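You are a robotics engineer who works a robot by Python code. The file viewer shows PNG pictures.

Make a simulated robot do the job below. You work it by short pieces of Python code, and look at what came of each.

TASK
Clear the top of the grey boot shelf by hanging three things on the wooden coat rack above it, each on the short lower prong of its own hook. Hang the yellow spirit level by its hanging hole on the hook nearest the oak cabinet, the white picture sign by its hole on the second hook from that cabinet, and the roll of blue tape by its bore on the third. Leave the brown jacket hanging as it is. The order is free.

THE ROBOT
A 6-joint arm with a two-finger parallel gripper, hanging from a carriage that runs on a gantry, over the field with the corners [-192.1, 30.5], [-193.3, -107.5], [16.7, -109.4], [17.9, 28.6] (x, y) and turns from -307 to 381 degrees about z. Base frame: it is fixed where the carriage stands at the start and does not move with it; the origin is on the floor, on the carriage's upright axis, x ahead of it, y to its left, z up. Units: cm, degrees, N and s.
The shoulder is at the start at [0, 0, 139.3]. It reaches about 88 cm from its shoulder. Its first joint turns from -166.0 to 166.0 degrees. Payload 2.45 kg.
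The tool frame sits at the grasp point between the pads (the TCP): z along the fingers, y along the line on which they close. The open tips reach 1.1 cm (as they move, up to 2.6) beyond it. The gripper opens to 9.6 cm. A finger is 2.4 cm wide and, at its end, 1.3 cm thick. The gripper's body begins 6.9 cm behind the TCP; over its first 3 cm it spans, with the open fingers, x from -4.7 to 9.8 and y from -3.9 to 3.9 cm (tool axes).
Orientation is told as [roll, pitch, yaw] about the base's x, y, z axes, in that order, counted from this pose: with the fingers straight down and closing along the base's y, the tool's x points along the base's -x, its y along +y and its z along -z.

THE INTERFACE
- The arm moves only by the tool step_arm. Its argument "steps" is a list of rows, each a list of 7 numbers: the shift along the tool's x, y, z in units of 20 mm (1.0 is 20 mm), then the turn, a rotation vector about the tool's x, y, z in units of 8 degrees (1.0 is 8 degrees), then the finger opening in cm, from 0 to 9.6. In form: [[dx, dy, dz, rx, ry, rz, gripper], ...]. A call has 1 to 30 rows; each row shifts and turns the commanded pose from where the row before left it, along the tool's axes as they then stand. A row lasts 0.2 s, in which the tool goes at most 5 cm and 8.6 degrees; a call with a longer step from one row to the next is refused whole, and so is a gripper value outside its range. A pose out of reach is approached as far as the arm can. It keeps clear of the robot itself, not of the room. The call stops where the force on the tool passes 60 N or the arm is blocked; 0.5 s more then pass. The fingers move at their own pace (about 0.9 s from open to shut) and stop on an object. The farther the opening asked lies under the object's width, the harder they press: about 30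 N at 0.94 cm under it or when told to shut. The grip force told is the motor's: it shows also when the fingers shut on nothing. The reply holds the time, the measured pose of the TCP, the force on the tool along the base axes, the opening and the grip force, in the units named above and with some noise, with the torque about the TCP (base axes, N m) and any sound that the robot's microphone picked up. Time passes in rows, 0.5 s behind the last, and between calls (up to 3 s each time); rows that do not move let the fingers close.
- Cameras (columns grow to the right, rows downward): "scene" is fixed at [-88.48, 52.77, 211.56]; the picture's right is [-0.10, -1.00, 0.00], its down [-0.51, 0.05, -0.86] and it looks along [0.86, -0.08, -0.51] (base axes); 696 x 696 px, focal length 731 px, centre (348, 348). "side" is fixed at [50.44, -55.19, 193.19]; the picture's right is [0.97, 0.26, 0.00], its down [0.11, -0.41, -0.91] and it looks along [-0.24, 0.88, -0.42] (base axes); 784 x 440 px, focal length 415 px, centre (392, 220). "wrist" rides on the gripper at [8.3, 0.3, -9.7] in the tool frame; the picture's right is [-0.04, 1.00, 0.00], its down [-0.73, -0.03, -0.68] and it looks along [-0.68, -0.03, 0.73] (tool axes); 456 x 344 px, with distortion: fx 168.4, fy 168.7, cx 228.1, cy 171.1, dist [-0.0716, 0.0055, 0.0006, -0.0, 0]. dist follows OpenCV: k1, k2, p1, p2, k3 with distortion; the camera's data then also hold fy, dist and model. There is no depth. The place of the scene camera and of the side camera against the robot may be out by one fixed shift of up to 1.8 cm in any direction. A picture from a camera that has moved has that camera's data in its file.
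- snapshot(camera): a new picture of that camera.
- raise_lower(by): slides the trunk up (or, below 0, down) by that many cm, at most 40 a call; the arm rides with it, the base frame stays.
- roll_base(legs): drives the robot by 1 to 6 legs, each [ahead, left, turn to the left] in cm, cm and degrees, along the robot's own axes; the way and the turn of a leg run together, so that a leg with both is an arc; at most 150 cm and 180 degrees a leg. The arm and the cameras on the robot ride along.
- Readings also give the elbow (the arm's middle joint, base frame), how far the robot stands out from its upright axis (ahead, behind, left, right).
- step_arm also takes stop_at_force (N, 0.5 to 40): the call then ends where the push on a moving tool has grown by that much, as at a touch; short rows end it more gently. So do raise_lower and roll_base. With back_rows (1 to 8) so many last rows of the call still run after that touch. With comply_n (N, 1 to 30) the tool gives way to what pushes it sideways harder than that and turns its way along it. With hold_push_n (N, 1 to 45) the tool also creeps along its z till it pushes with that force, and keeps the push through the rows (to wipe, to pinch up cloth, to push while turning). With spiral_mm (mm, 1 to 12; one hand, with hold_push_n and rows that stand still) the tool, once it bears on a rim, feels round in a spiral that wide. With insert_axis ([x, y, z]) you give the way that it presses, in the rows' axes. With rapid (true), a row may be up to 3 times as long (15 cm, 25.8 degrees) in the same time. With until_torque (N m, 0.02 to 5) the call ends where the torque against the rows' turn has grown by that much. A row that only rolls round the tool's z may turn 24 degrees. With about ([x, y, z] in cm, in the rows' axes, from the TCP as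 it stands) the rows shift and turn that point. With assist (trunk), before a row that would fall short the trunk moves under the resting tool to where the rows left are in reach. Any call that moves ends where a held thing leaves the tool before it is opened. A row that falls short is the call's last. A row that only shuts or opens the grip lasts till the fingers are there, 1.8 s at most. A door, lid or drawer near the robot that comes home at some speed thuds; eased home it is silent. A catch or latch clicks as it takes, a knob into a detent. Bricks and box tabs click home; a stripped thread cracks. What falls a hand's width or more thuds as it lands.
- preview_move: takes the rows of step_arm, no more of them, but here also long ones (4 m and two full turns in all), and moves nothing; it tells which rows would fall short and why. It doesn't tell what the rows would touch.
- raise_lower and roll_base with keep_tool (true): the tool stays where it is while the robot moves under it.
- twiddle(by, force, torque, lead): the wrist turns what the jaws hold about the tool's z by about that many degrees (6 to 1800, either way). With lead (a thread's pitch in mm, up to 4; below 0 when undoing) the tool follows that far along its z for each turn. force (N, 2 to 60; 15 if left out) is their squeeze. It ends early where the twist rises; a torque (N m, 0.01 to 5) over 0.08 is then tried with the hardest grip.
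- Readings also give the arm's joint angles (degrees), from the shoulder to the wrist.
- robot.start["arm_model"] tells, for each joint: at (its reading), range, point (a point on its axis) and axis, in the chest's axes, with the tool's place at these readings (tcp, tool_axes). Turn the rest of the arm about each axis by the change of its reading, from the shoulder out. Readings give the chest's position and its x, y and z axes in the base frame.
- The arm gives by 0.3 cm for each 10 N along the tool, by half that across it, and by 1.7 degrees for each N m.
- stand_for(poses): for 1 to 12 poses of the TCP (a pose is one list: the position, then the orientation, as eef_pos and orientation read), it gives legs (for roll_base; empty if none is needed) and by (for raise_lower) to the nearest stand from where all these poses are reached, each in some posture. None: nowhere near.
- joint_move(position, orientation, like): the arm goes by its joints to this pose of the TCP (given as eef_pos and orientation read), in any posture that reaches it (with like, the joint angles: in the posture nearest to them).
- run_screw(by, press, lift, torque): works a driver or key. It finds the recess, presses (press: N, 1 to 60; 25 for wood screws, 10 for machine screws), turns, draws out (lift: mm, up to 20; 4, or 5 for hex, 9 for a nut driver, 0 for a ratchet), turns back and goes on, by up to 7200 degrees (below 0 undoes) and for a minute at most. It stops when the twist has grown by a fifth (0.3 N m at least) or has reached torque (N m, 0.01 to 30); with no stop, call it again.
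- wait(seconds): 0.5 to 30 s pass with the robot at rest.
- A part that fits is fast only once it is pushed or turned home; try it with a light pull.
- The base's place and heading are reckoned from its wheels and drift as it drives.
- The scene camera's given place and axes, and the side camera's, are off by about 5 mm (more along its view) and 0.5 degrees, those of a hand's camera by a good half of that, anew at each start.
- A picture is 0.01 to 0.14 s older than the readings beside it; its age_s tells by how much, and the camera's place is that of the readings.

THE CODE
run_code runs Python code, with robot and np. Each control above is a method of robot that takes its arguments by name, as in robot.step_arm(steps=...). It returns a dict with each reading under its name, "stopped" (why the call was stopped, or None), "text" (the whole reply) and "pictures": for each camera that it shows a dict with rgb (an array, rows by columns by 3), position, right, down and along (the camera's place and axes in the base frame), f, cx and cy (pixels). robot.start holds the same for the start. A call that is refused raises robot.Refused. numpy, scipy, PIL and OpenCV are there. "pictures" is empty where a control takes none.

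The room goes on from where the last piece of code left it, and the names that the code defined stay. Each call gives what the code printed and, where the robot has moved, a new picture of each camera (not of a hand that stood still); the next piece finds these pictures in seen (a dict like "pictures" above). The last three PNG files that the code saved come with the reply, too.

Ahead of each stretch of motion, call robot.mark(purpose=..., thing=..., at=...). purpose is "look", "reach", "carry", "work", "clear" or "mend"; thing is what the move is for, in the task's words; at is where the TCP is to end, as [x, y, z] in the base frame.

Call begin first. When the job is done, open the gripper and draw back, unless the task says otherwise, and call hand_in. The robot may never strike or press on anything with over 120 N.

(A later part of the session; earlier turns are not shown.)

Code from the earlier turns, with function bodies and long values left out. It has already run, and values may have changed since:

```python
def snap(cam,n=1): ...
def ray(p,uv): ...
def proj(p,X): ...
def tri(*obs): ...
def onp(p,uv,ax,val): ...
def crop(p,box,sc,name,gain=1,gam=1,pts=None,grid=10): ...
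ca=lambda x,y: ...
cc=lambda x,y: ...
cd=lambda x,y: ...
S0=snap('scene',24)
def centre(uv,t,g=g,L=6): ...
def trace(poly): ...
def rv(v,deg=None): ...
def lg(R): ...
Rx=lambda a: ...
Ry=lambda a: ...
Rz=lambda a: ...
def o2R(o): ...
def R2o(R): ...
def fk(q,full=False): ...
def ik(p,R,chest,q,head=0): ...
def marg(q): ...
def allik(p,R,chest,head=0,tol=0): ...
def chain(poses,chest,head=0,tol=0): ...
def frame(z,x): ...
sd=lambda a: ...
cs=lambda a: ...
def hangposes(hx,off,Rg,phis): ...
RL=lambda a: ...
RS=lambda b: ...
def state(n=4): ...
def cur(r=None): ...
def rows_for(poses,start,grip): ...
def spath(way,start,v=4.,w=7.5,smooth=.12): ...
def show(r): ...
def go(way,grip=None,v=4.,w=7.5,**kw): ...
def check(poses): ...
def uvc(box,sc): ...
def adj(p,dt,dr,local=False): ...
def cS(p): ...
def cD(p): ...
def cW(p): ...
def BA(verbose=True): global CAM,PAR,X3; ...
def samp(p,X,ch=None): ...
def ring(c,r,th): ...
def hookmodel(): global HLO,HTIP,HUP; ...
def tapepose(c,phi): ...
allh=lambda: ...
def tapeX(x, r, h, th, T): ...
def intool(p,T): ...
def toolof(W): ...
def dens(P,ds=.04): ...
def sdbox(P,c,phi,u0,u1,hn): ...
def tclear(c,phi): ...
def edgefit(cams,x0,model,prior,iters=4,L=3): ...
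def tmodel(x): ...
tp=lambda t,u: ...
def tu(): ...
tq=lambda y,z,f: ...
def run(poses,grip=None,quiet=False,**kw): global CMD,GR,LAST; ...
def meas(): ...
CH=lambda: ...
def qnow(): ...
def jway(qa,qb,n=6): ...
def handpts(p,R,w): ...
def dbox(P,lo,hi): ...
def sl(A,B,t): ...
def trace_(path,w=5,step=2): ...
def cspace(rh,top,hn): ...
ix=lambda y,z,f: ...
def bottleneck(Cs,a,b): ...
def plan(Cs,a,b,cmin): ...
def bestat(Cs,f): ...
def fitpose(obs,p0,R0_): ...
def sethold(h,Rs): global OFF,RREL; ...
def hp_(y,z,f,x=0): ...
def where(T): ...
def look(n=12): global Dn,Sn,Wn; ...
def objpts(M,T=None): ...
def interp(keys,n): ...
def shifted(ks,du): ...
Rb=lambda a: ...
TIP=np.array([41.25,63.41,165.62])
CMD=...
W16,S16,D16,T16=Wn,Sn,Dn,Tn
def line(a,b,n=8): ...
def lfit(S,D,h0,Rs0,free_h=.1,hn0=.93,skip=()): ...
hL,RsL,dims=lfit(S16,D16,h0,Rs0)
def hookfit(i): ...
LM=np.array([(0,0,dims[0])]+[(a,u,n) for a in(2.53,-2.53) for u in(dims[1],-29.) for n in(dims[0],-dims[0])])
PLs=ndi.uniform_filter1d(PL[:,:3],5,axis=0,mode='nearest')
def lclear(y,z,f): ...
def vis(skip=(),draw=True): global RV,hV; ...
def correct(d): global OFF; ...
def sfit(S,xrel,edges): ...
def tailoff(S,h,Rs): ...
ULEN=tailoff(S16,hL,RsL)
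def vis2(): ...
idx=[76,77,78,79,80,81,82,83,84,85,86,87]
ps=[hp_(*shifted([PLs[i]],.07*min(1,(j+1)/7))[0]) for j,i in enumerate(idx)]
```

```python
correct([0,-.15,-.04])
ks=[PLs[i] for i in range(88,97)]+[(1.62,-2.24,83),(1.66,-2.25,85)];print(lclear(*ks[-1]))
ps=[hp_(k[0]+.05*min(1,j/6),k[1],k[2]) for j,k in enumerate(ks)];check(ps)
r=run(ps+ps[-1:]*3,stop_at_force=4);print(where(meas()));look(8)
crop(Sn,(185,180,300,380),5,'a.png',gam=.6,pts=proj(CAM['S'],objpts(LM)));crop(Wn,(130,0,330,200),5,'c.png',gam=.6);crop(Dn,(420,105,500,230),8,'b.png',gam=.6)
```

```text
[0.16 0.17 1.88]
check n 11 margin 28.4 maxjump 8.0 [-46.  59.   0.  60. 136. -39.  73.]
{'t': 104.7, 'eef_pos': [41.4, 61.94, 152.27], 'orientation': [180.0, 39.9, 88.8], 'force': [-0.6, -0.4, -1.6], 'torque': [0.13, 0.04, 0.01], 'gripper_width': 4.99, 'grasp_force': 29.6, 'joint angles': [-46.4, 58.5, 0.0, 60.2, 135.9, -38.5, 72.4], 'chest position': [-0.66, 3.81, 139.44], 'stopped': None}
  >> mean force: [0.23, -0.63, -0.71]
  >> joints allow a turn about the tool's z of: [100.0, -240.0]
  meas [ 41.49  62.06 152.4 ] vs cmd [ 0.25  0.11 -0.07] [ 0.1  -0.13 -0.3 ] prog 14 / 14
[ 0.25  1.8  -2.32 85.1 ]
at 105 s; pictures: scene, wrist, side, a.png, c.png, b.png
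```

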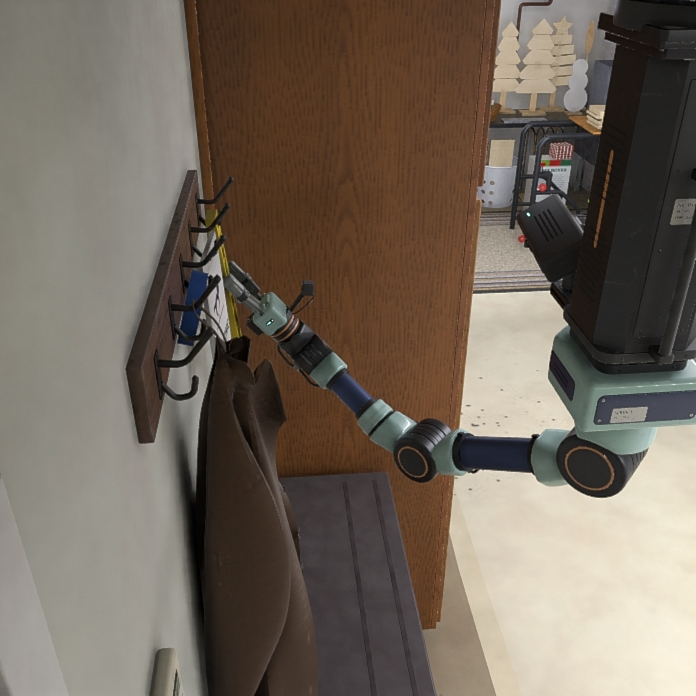

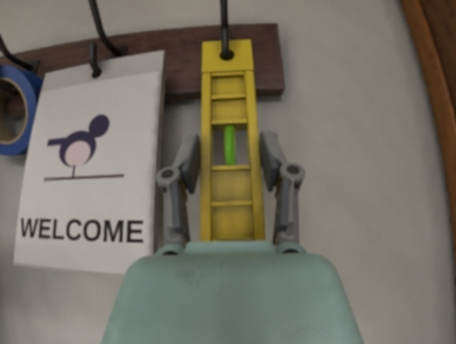

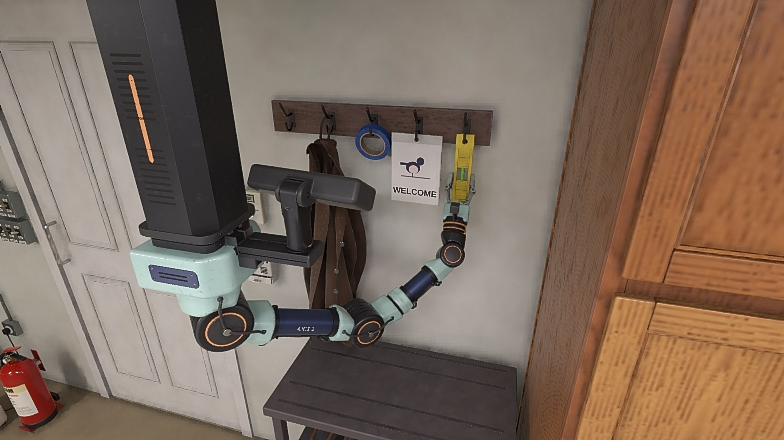

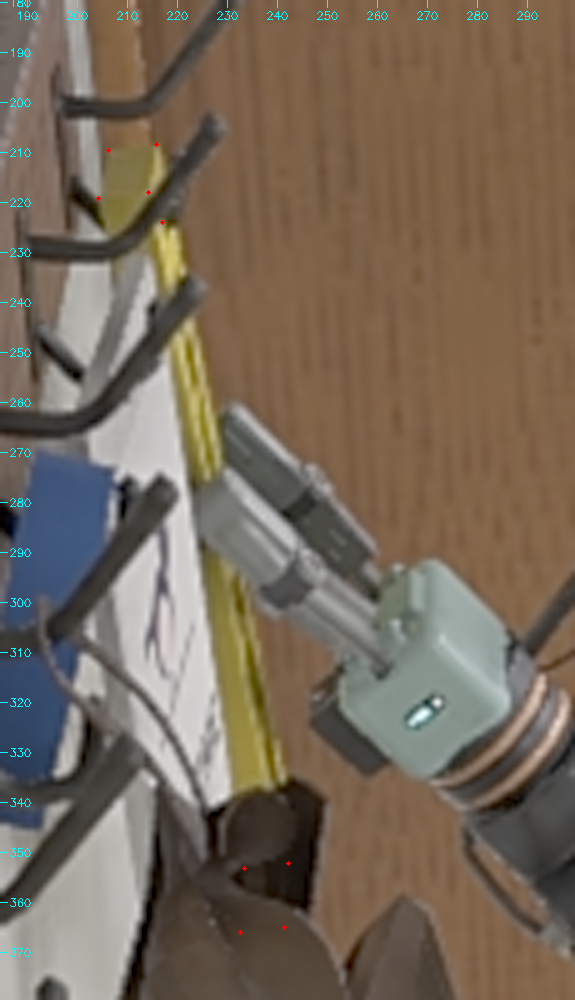

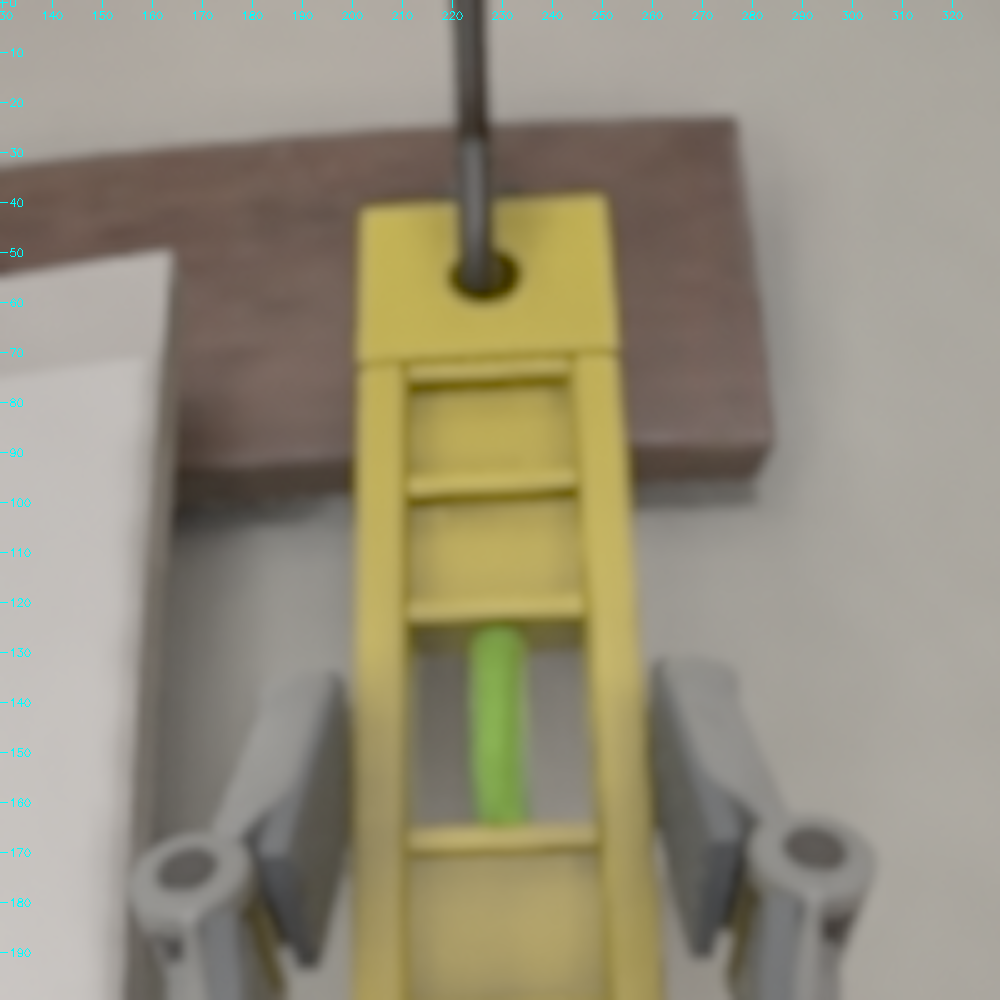

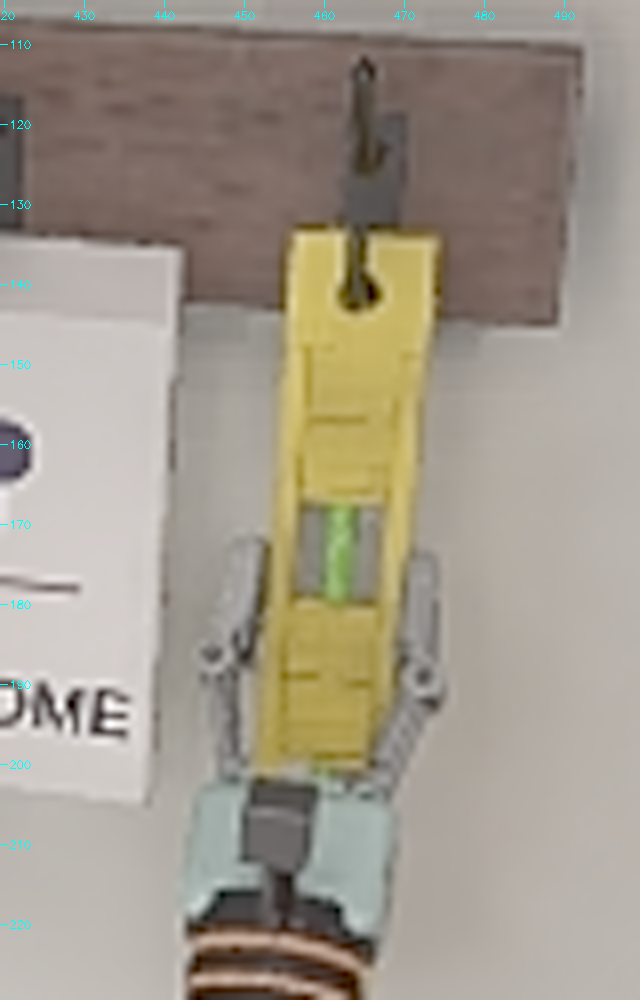

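```python
p0,R0c=CMD
way=[(p0+[0,-6,-.8],R0c),(p0+[-2,-20,-5],Rx(-20)@R0c)]
mv=spath(way,CMD,v=2.6,w=6);path=[CMD]*3+mv
gs=[6.4 if p[1]>p0[1]-7 else 9.0 for p,R in path]
if check(path)>5:
    robot.mark(purpose='clear',thing='yellow spirit level',at=list(way[-1][0]))
    r=run(path,gs)
look(8);Da=Dn
crop(Wn,(0,0,456,344),3,'a.png',gam=.7,grid=0);crop(Dn,(290,95,510,255),6,'b.png',gam=.7,grid=0)
```

```text
check n 13 margin 28.4 maxjump 12.2 [-25.  37.   0. 110.  87. -51. 140.]
{'t': 108.2, 'eef_pos': [39.23, 41.91, 147.54], 'orientation': [179.8, 60.0, 89.0], 'force': [-0.5, -0.8, -0.1], 'torque': [0.01, 0.0, -0.01], 'gripper_width': 9.02, 'grasp_force': 0.0, 'joint angles': [-25.5, 36.6, 0.0, 109.8, 86.8, -51.0, 140.3], 'chest position': [-0.66, 3.82, 139.44], 'stopped': None}
  >> joints allow a turn about the tool's z of: [30.0, -310.0]
  meas [ 39.18  42.01 147.58] vs cmd [-0.05  0.06  0.11] [-0.04 -0.03 -0.07] prog 13 / 13
at 108 s; pictures: scene, wrist, side, a.png, b.png
```

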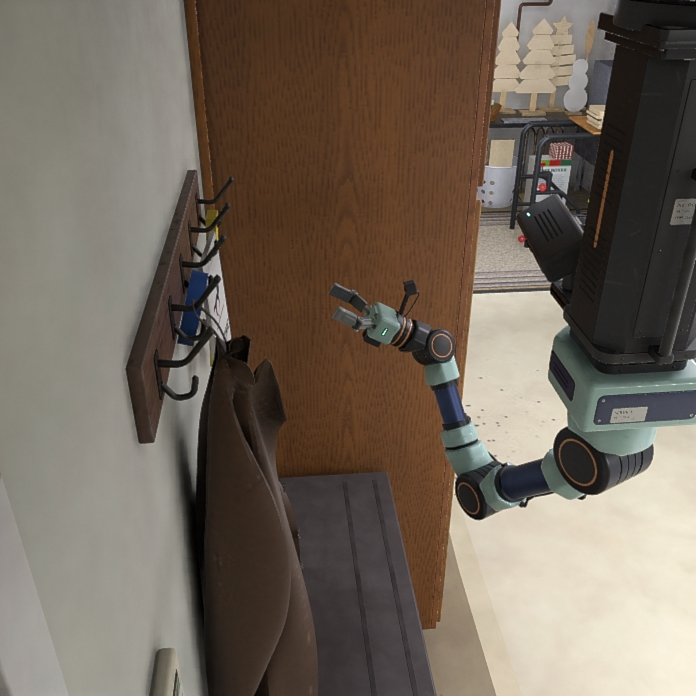

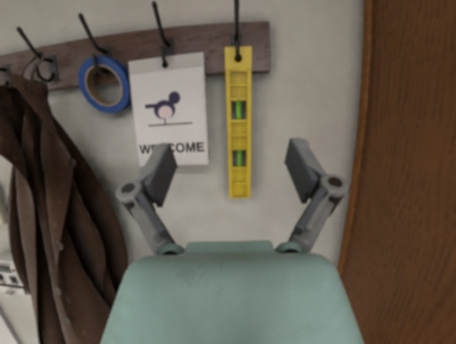

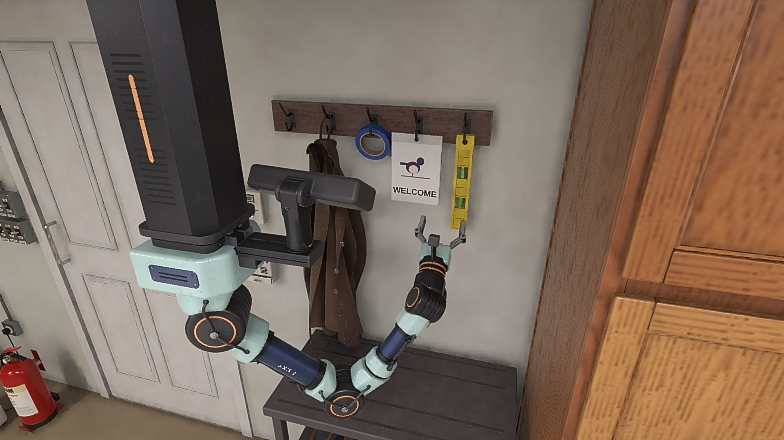

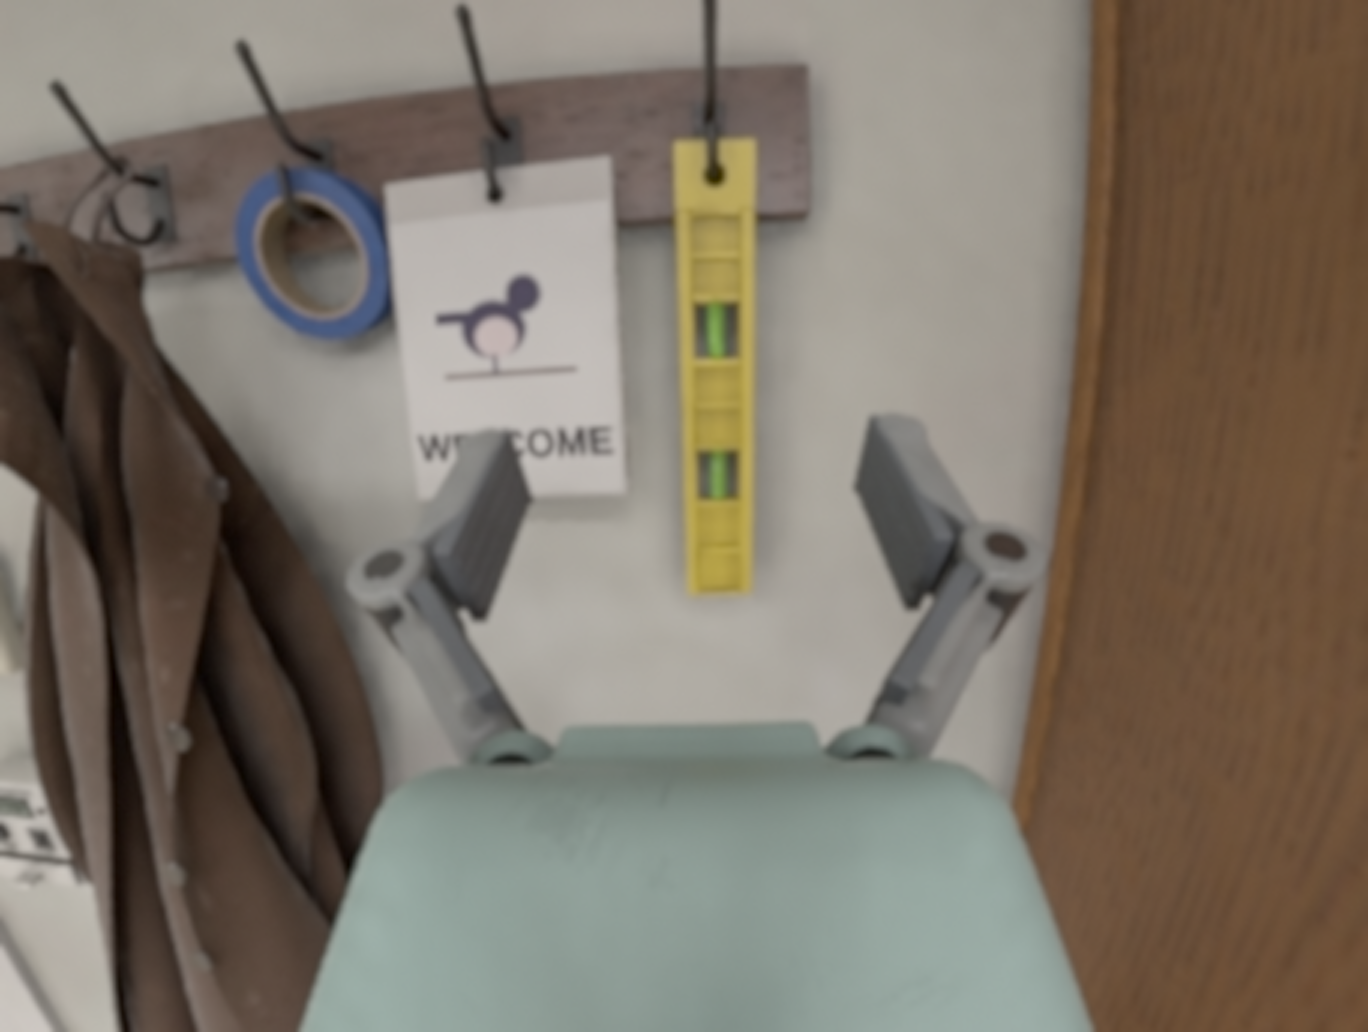

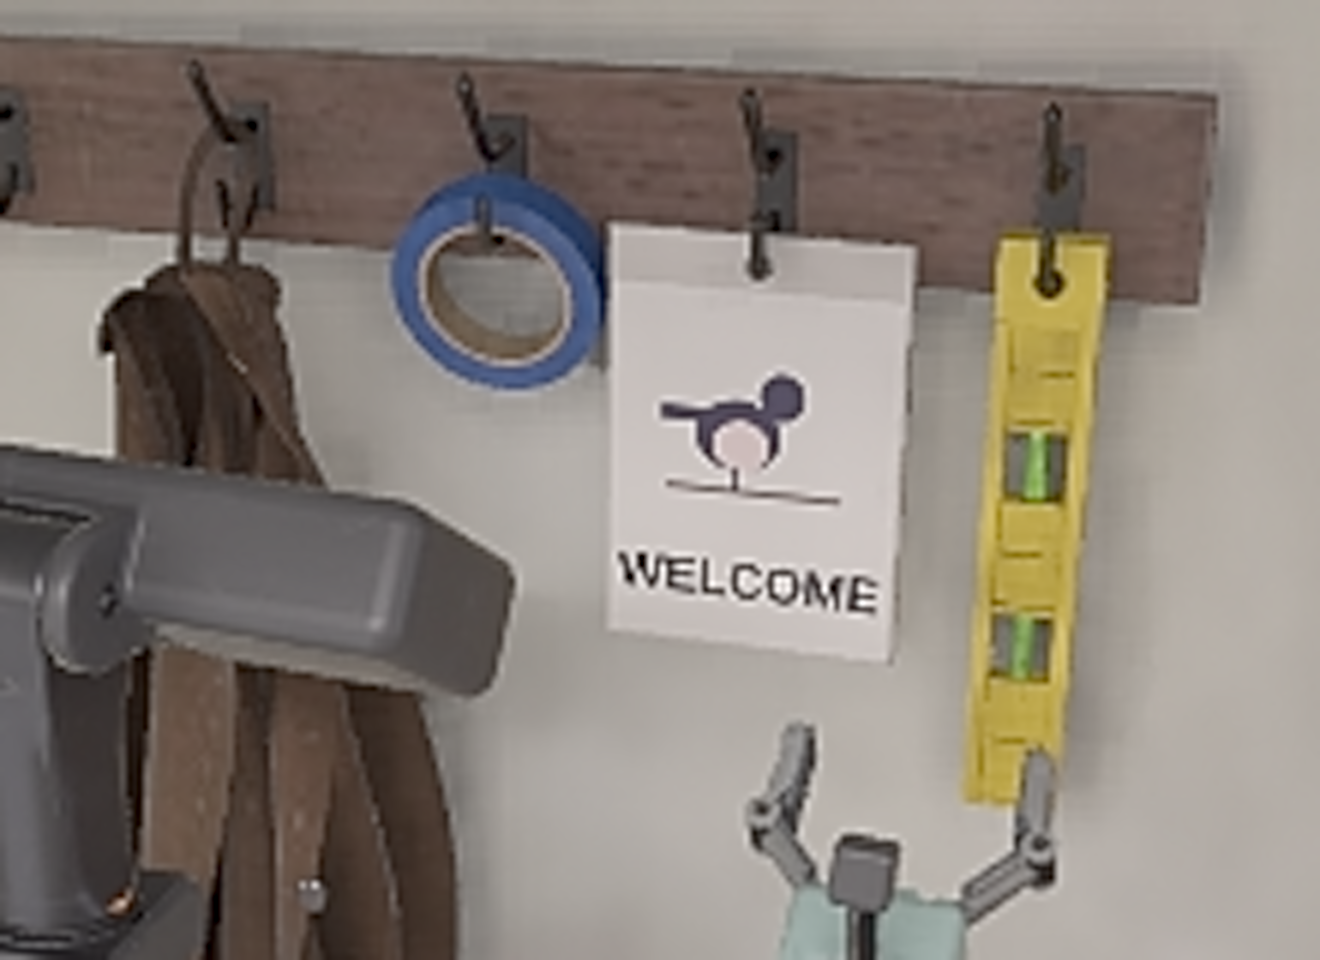

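```python
r=robot.wait(seconds=4);show(r);look(8);Wa=Wn
r=robot.wait(seconds=.7);look(8)
print('change',np.abs(Wn['flt'][40:200,70:270]-Wa['flt'][40:200,70:270]).mean(2).max())
a_=S0['flt'][340:690,205:275].mean(2);b_=Sn['flt'][340:690,205:275].mean(2);print('jacket corr',np.corrcoef(a_[30:].ravel(),b_[30:].ravel())[0,1])
crop(Wn,(10,0,290,210),5,'a.png',gam=.7,grid=0);crop(Sn,(150,170,290,400),5,'b.png',gam=.65,grid=0)
```

```text
{'t': 112.2, 'eef_pos': [39.23, 41.93, 147.56], 'orientation': [179.6, 59.9, 89.1], 'force': [-0.2, 0.2, 0.5], 'torque': [0.01, 0.0, 0.0], 'gripper_width': 9.02, 'grasp_force': 0.1, 'joint angles': [-25.5, 36.6, 0.0, 109.8, 86.9, -51.0, 140.1], 'chest position': [-0.66, 3.81, 139.44], 'stopped': None}
  >> mean force: [0.17, -0.07, -0.04]
change 6.875
jacket corr 0.9969842710258566
at 113 s; pictures: scene, wrist, side, a.png, b.png
```

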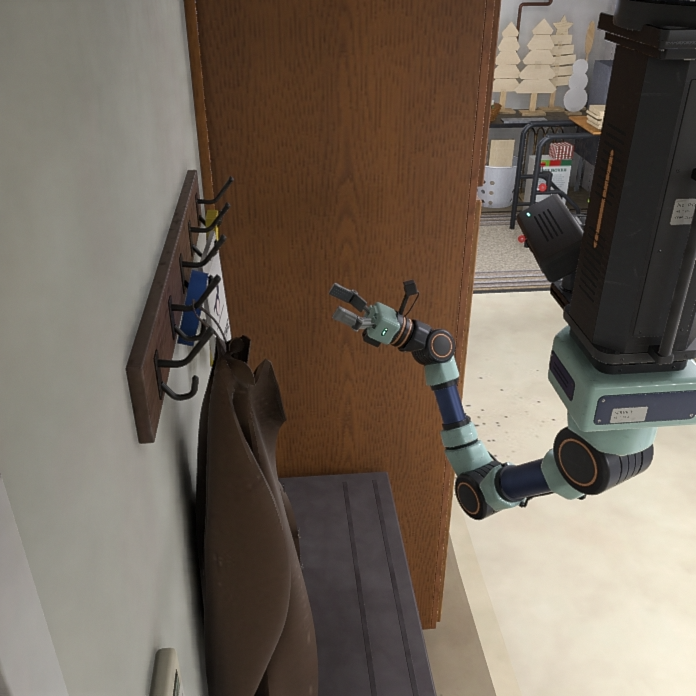

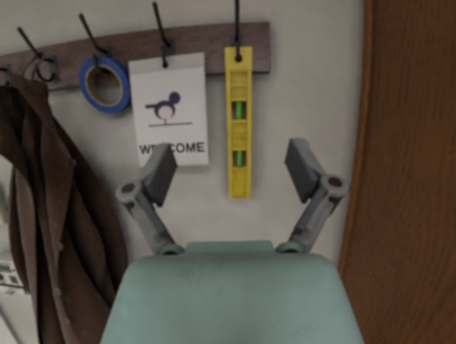

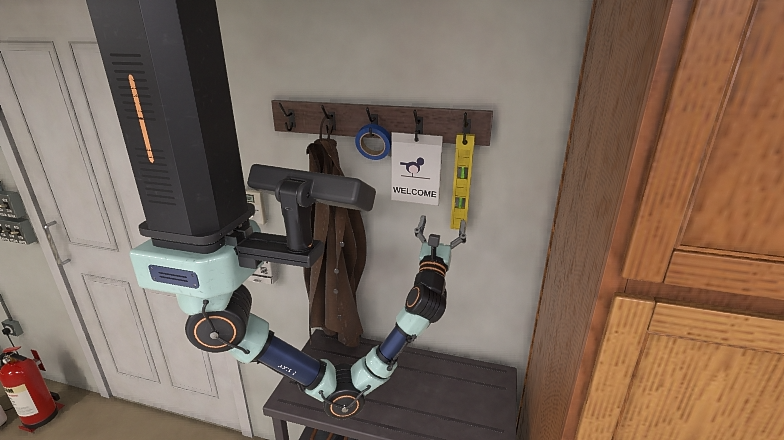

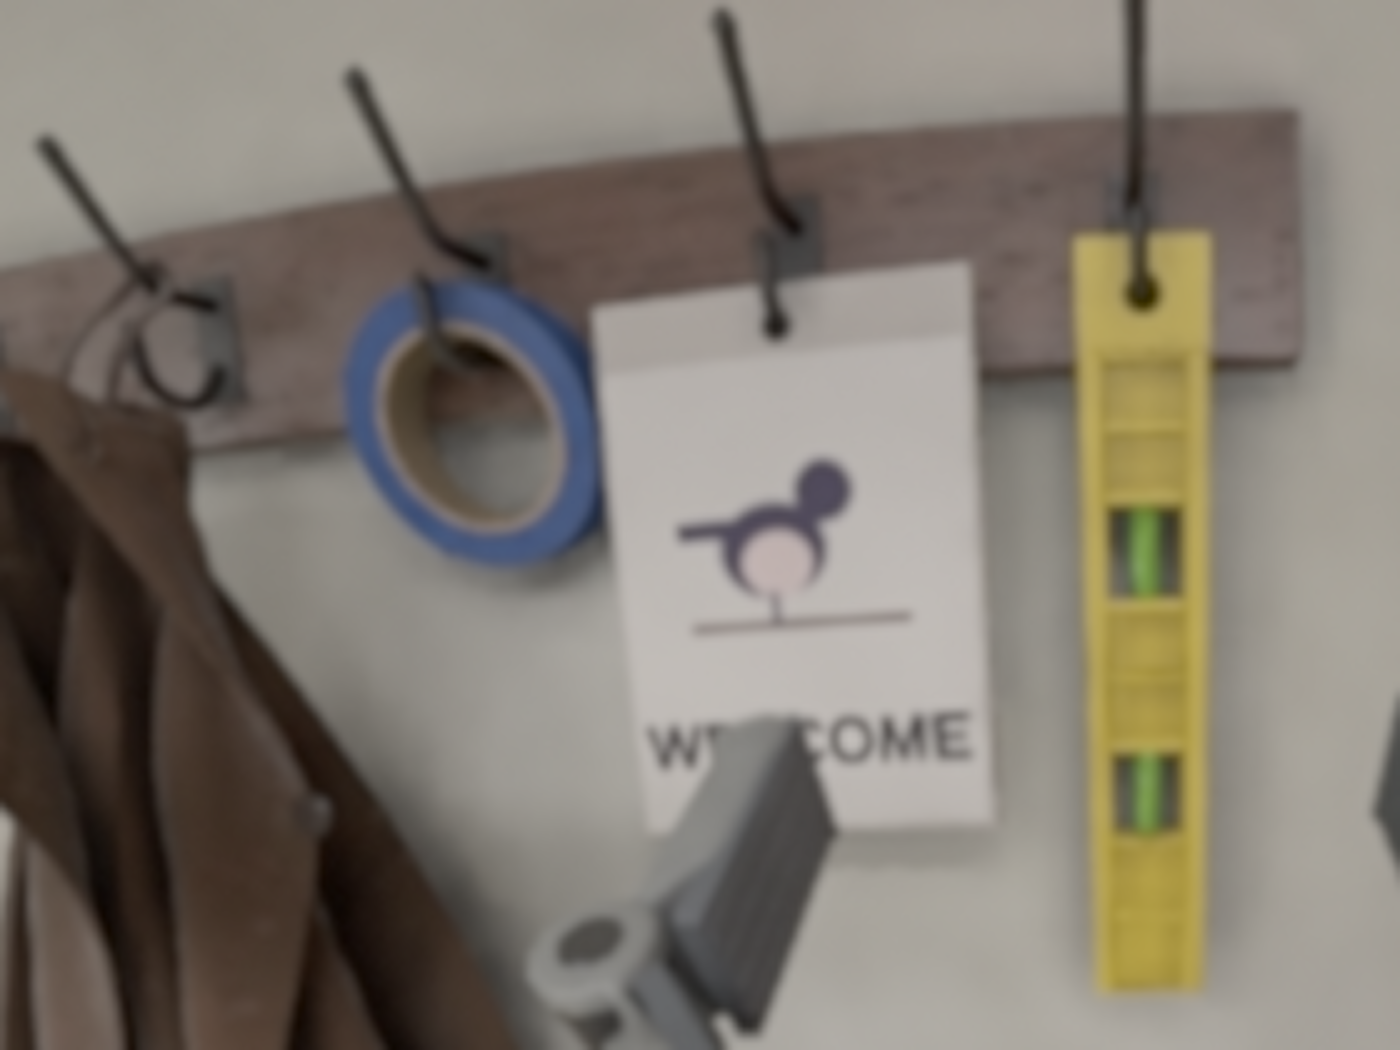

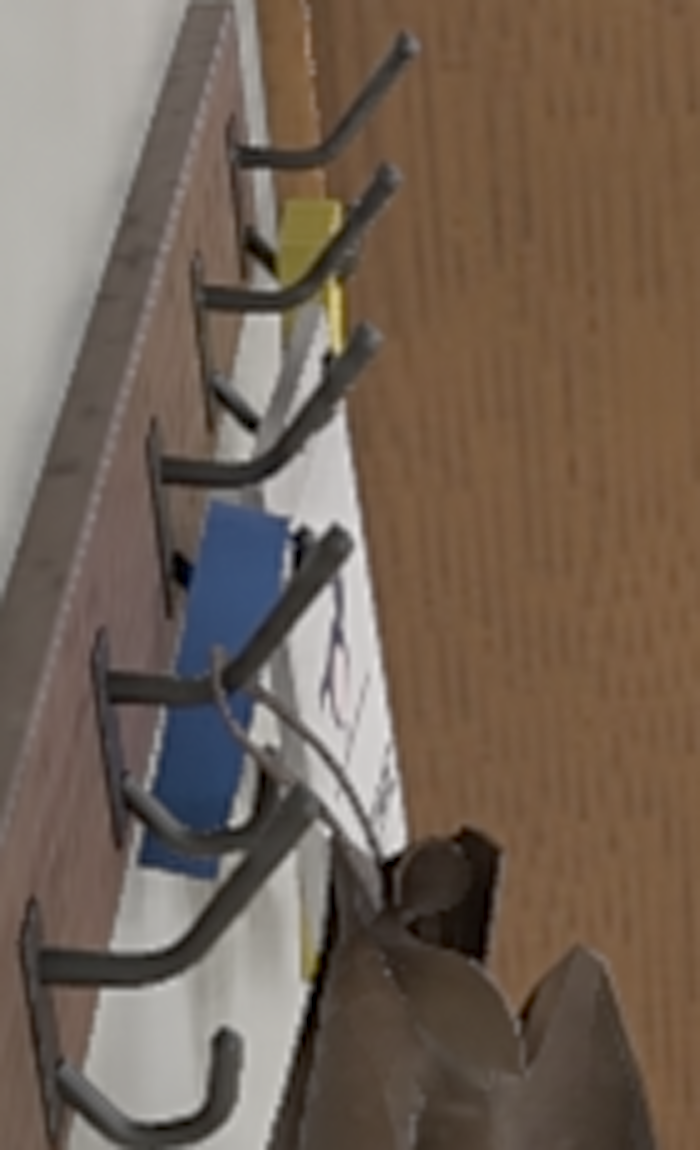

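Request:
hand_in()

```text
Handed in.
```

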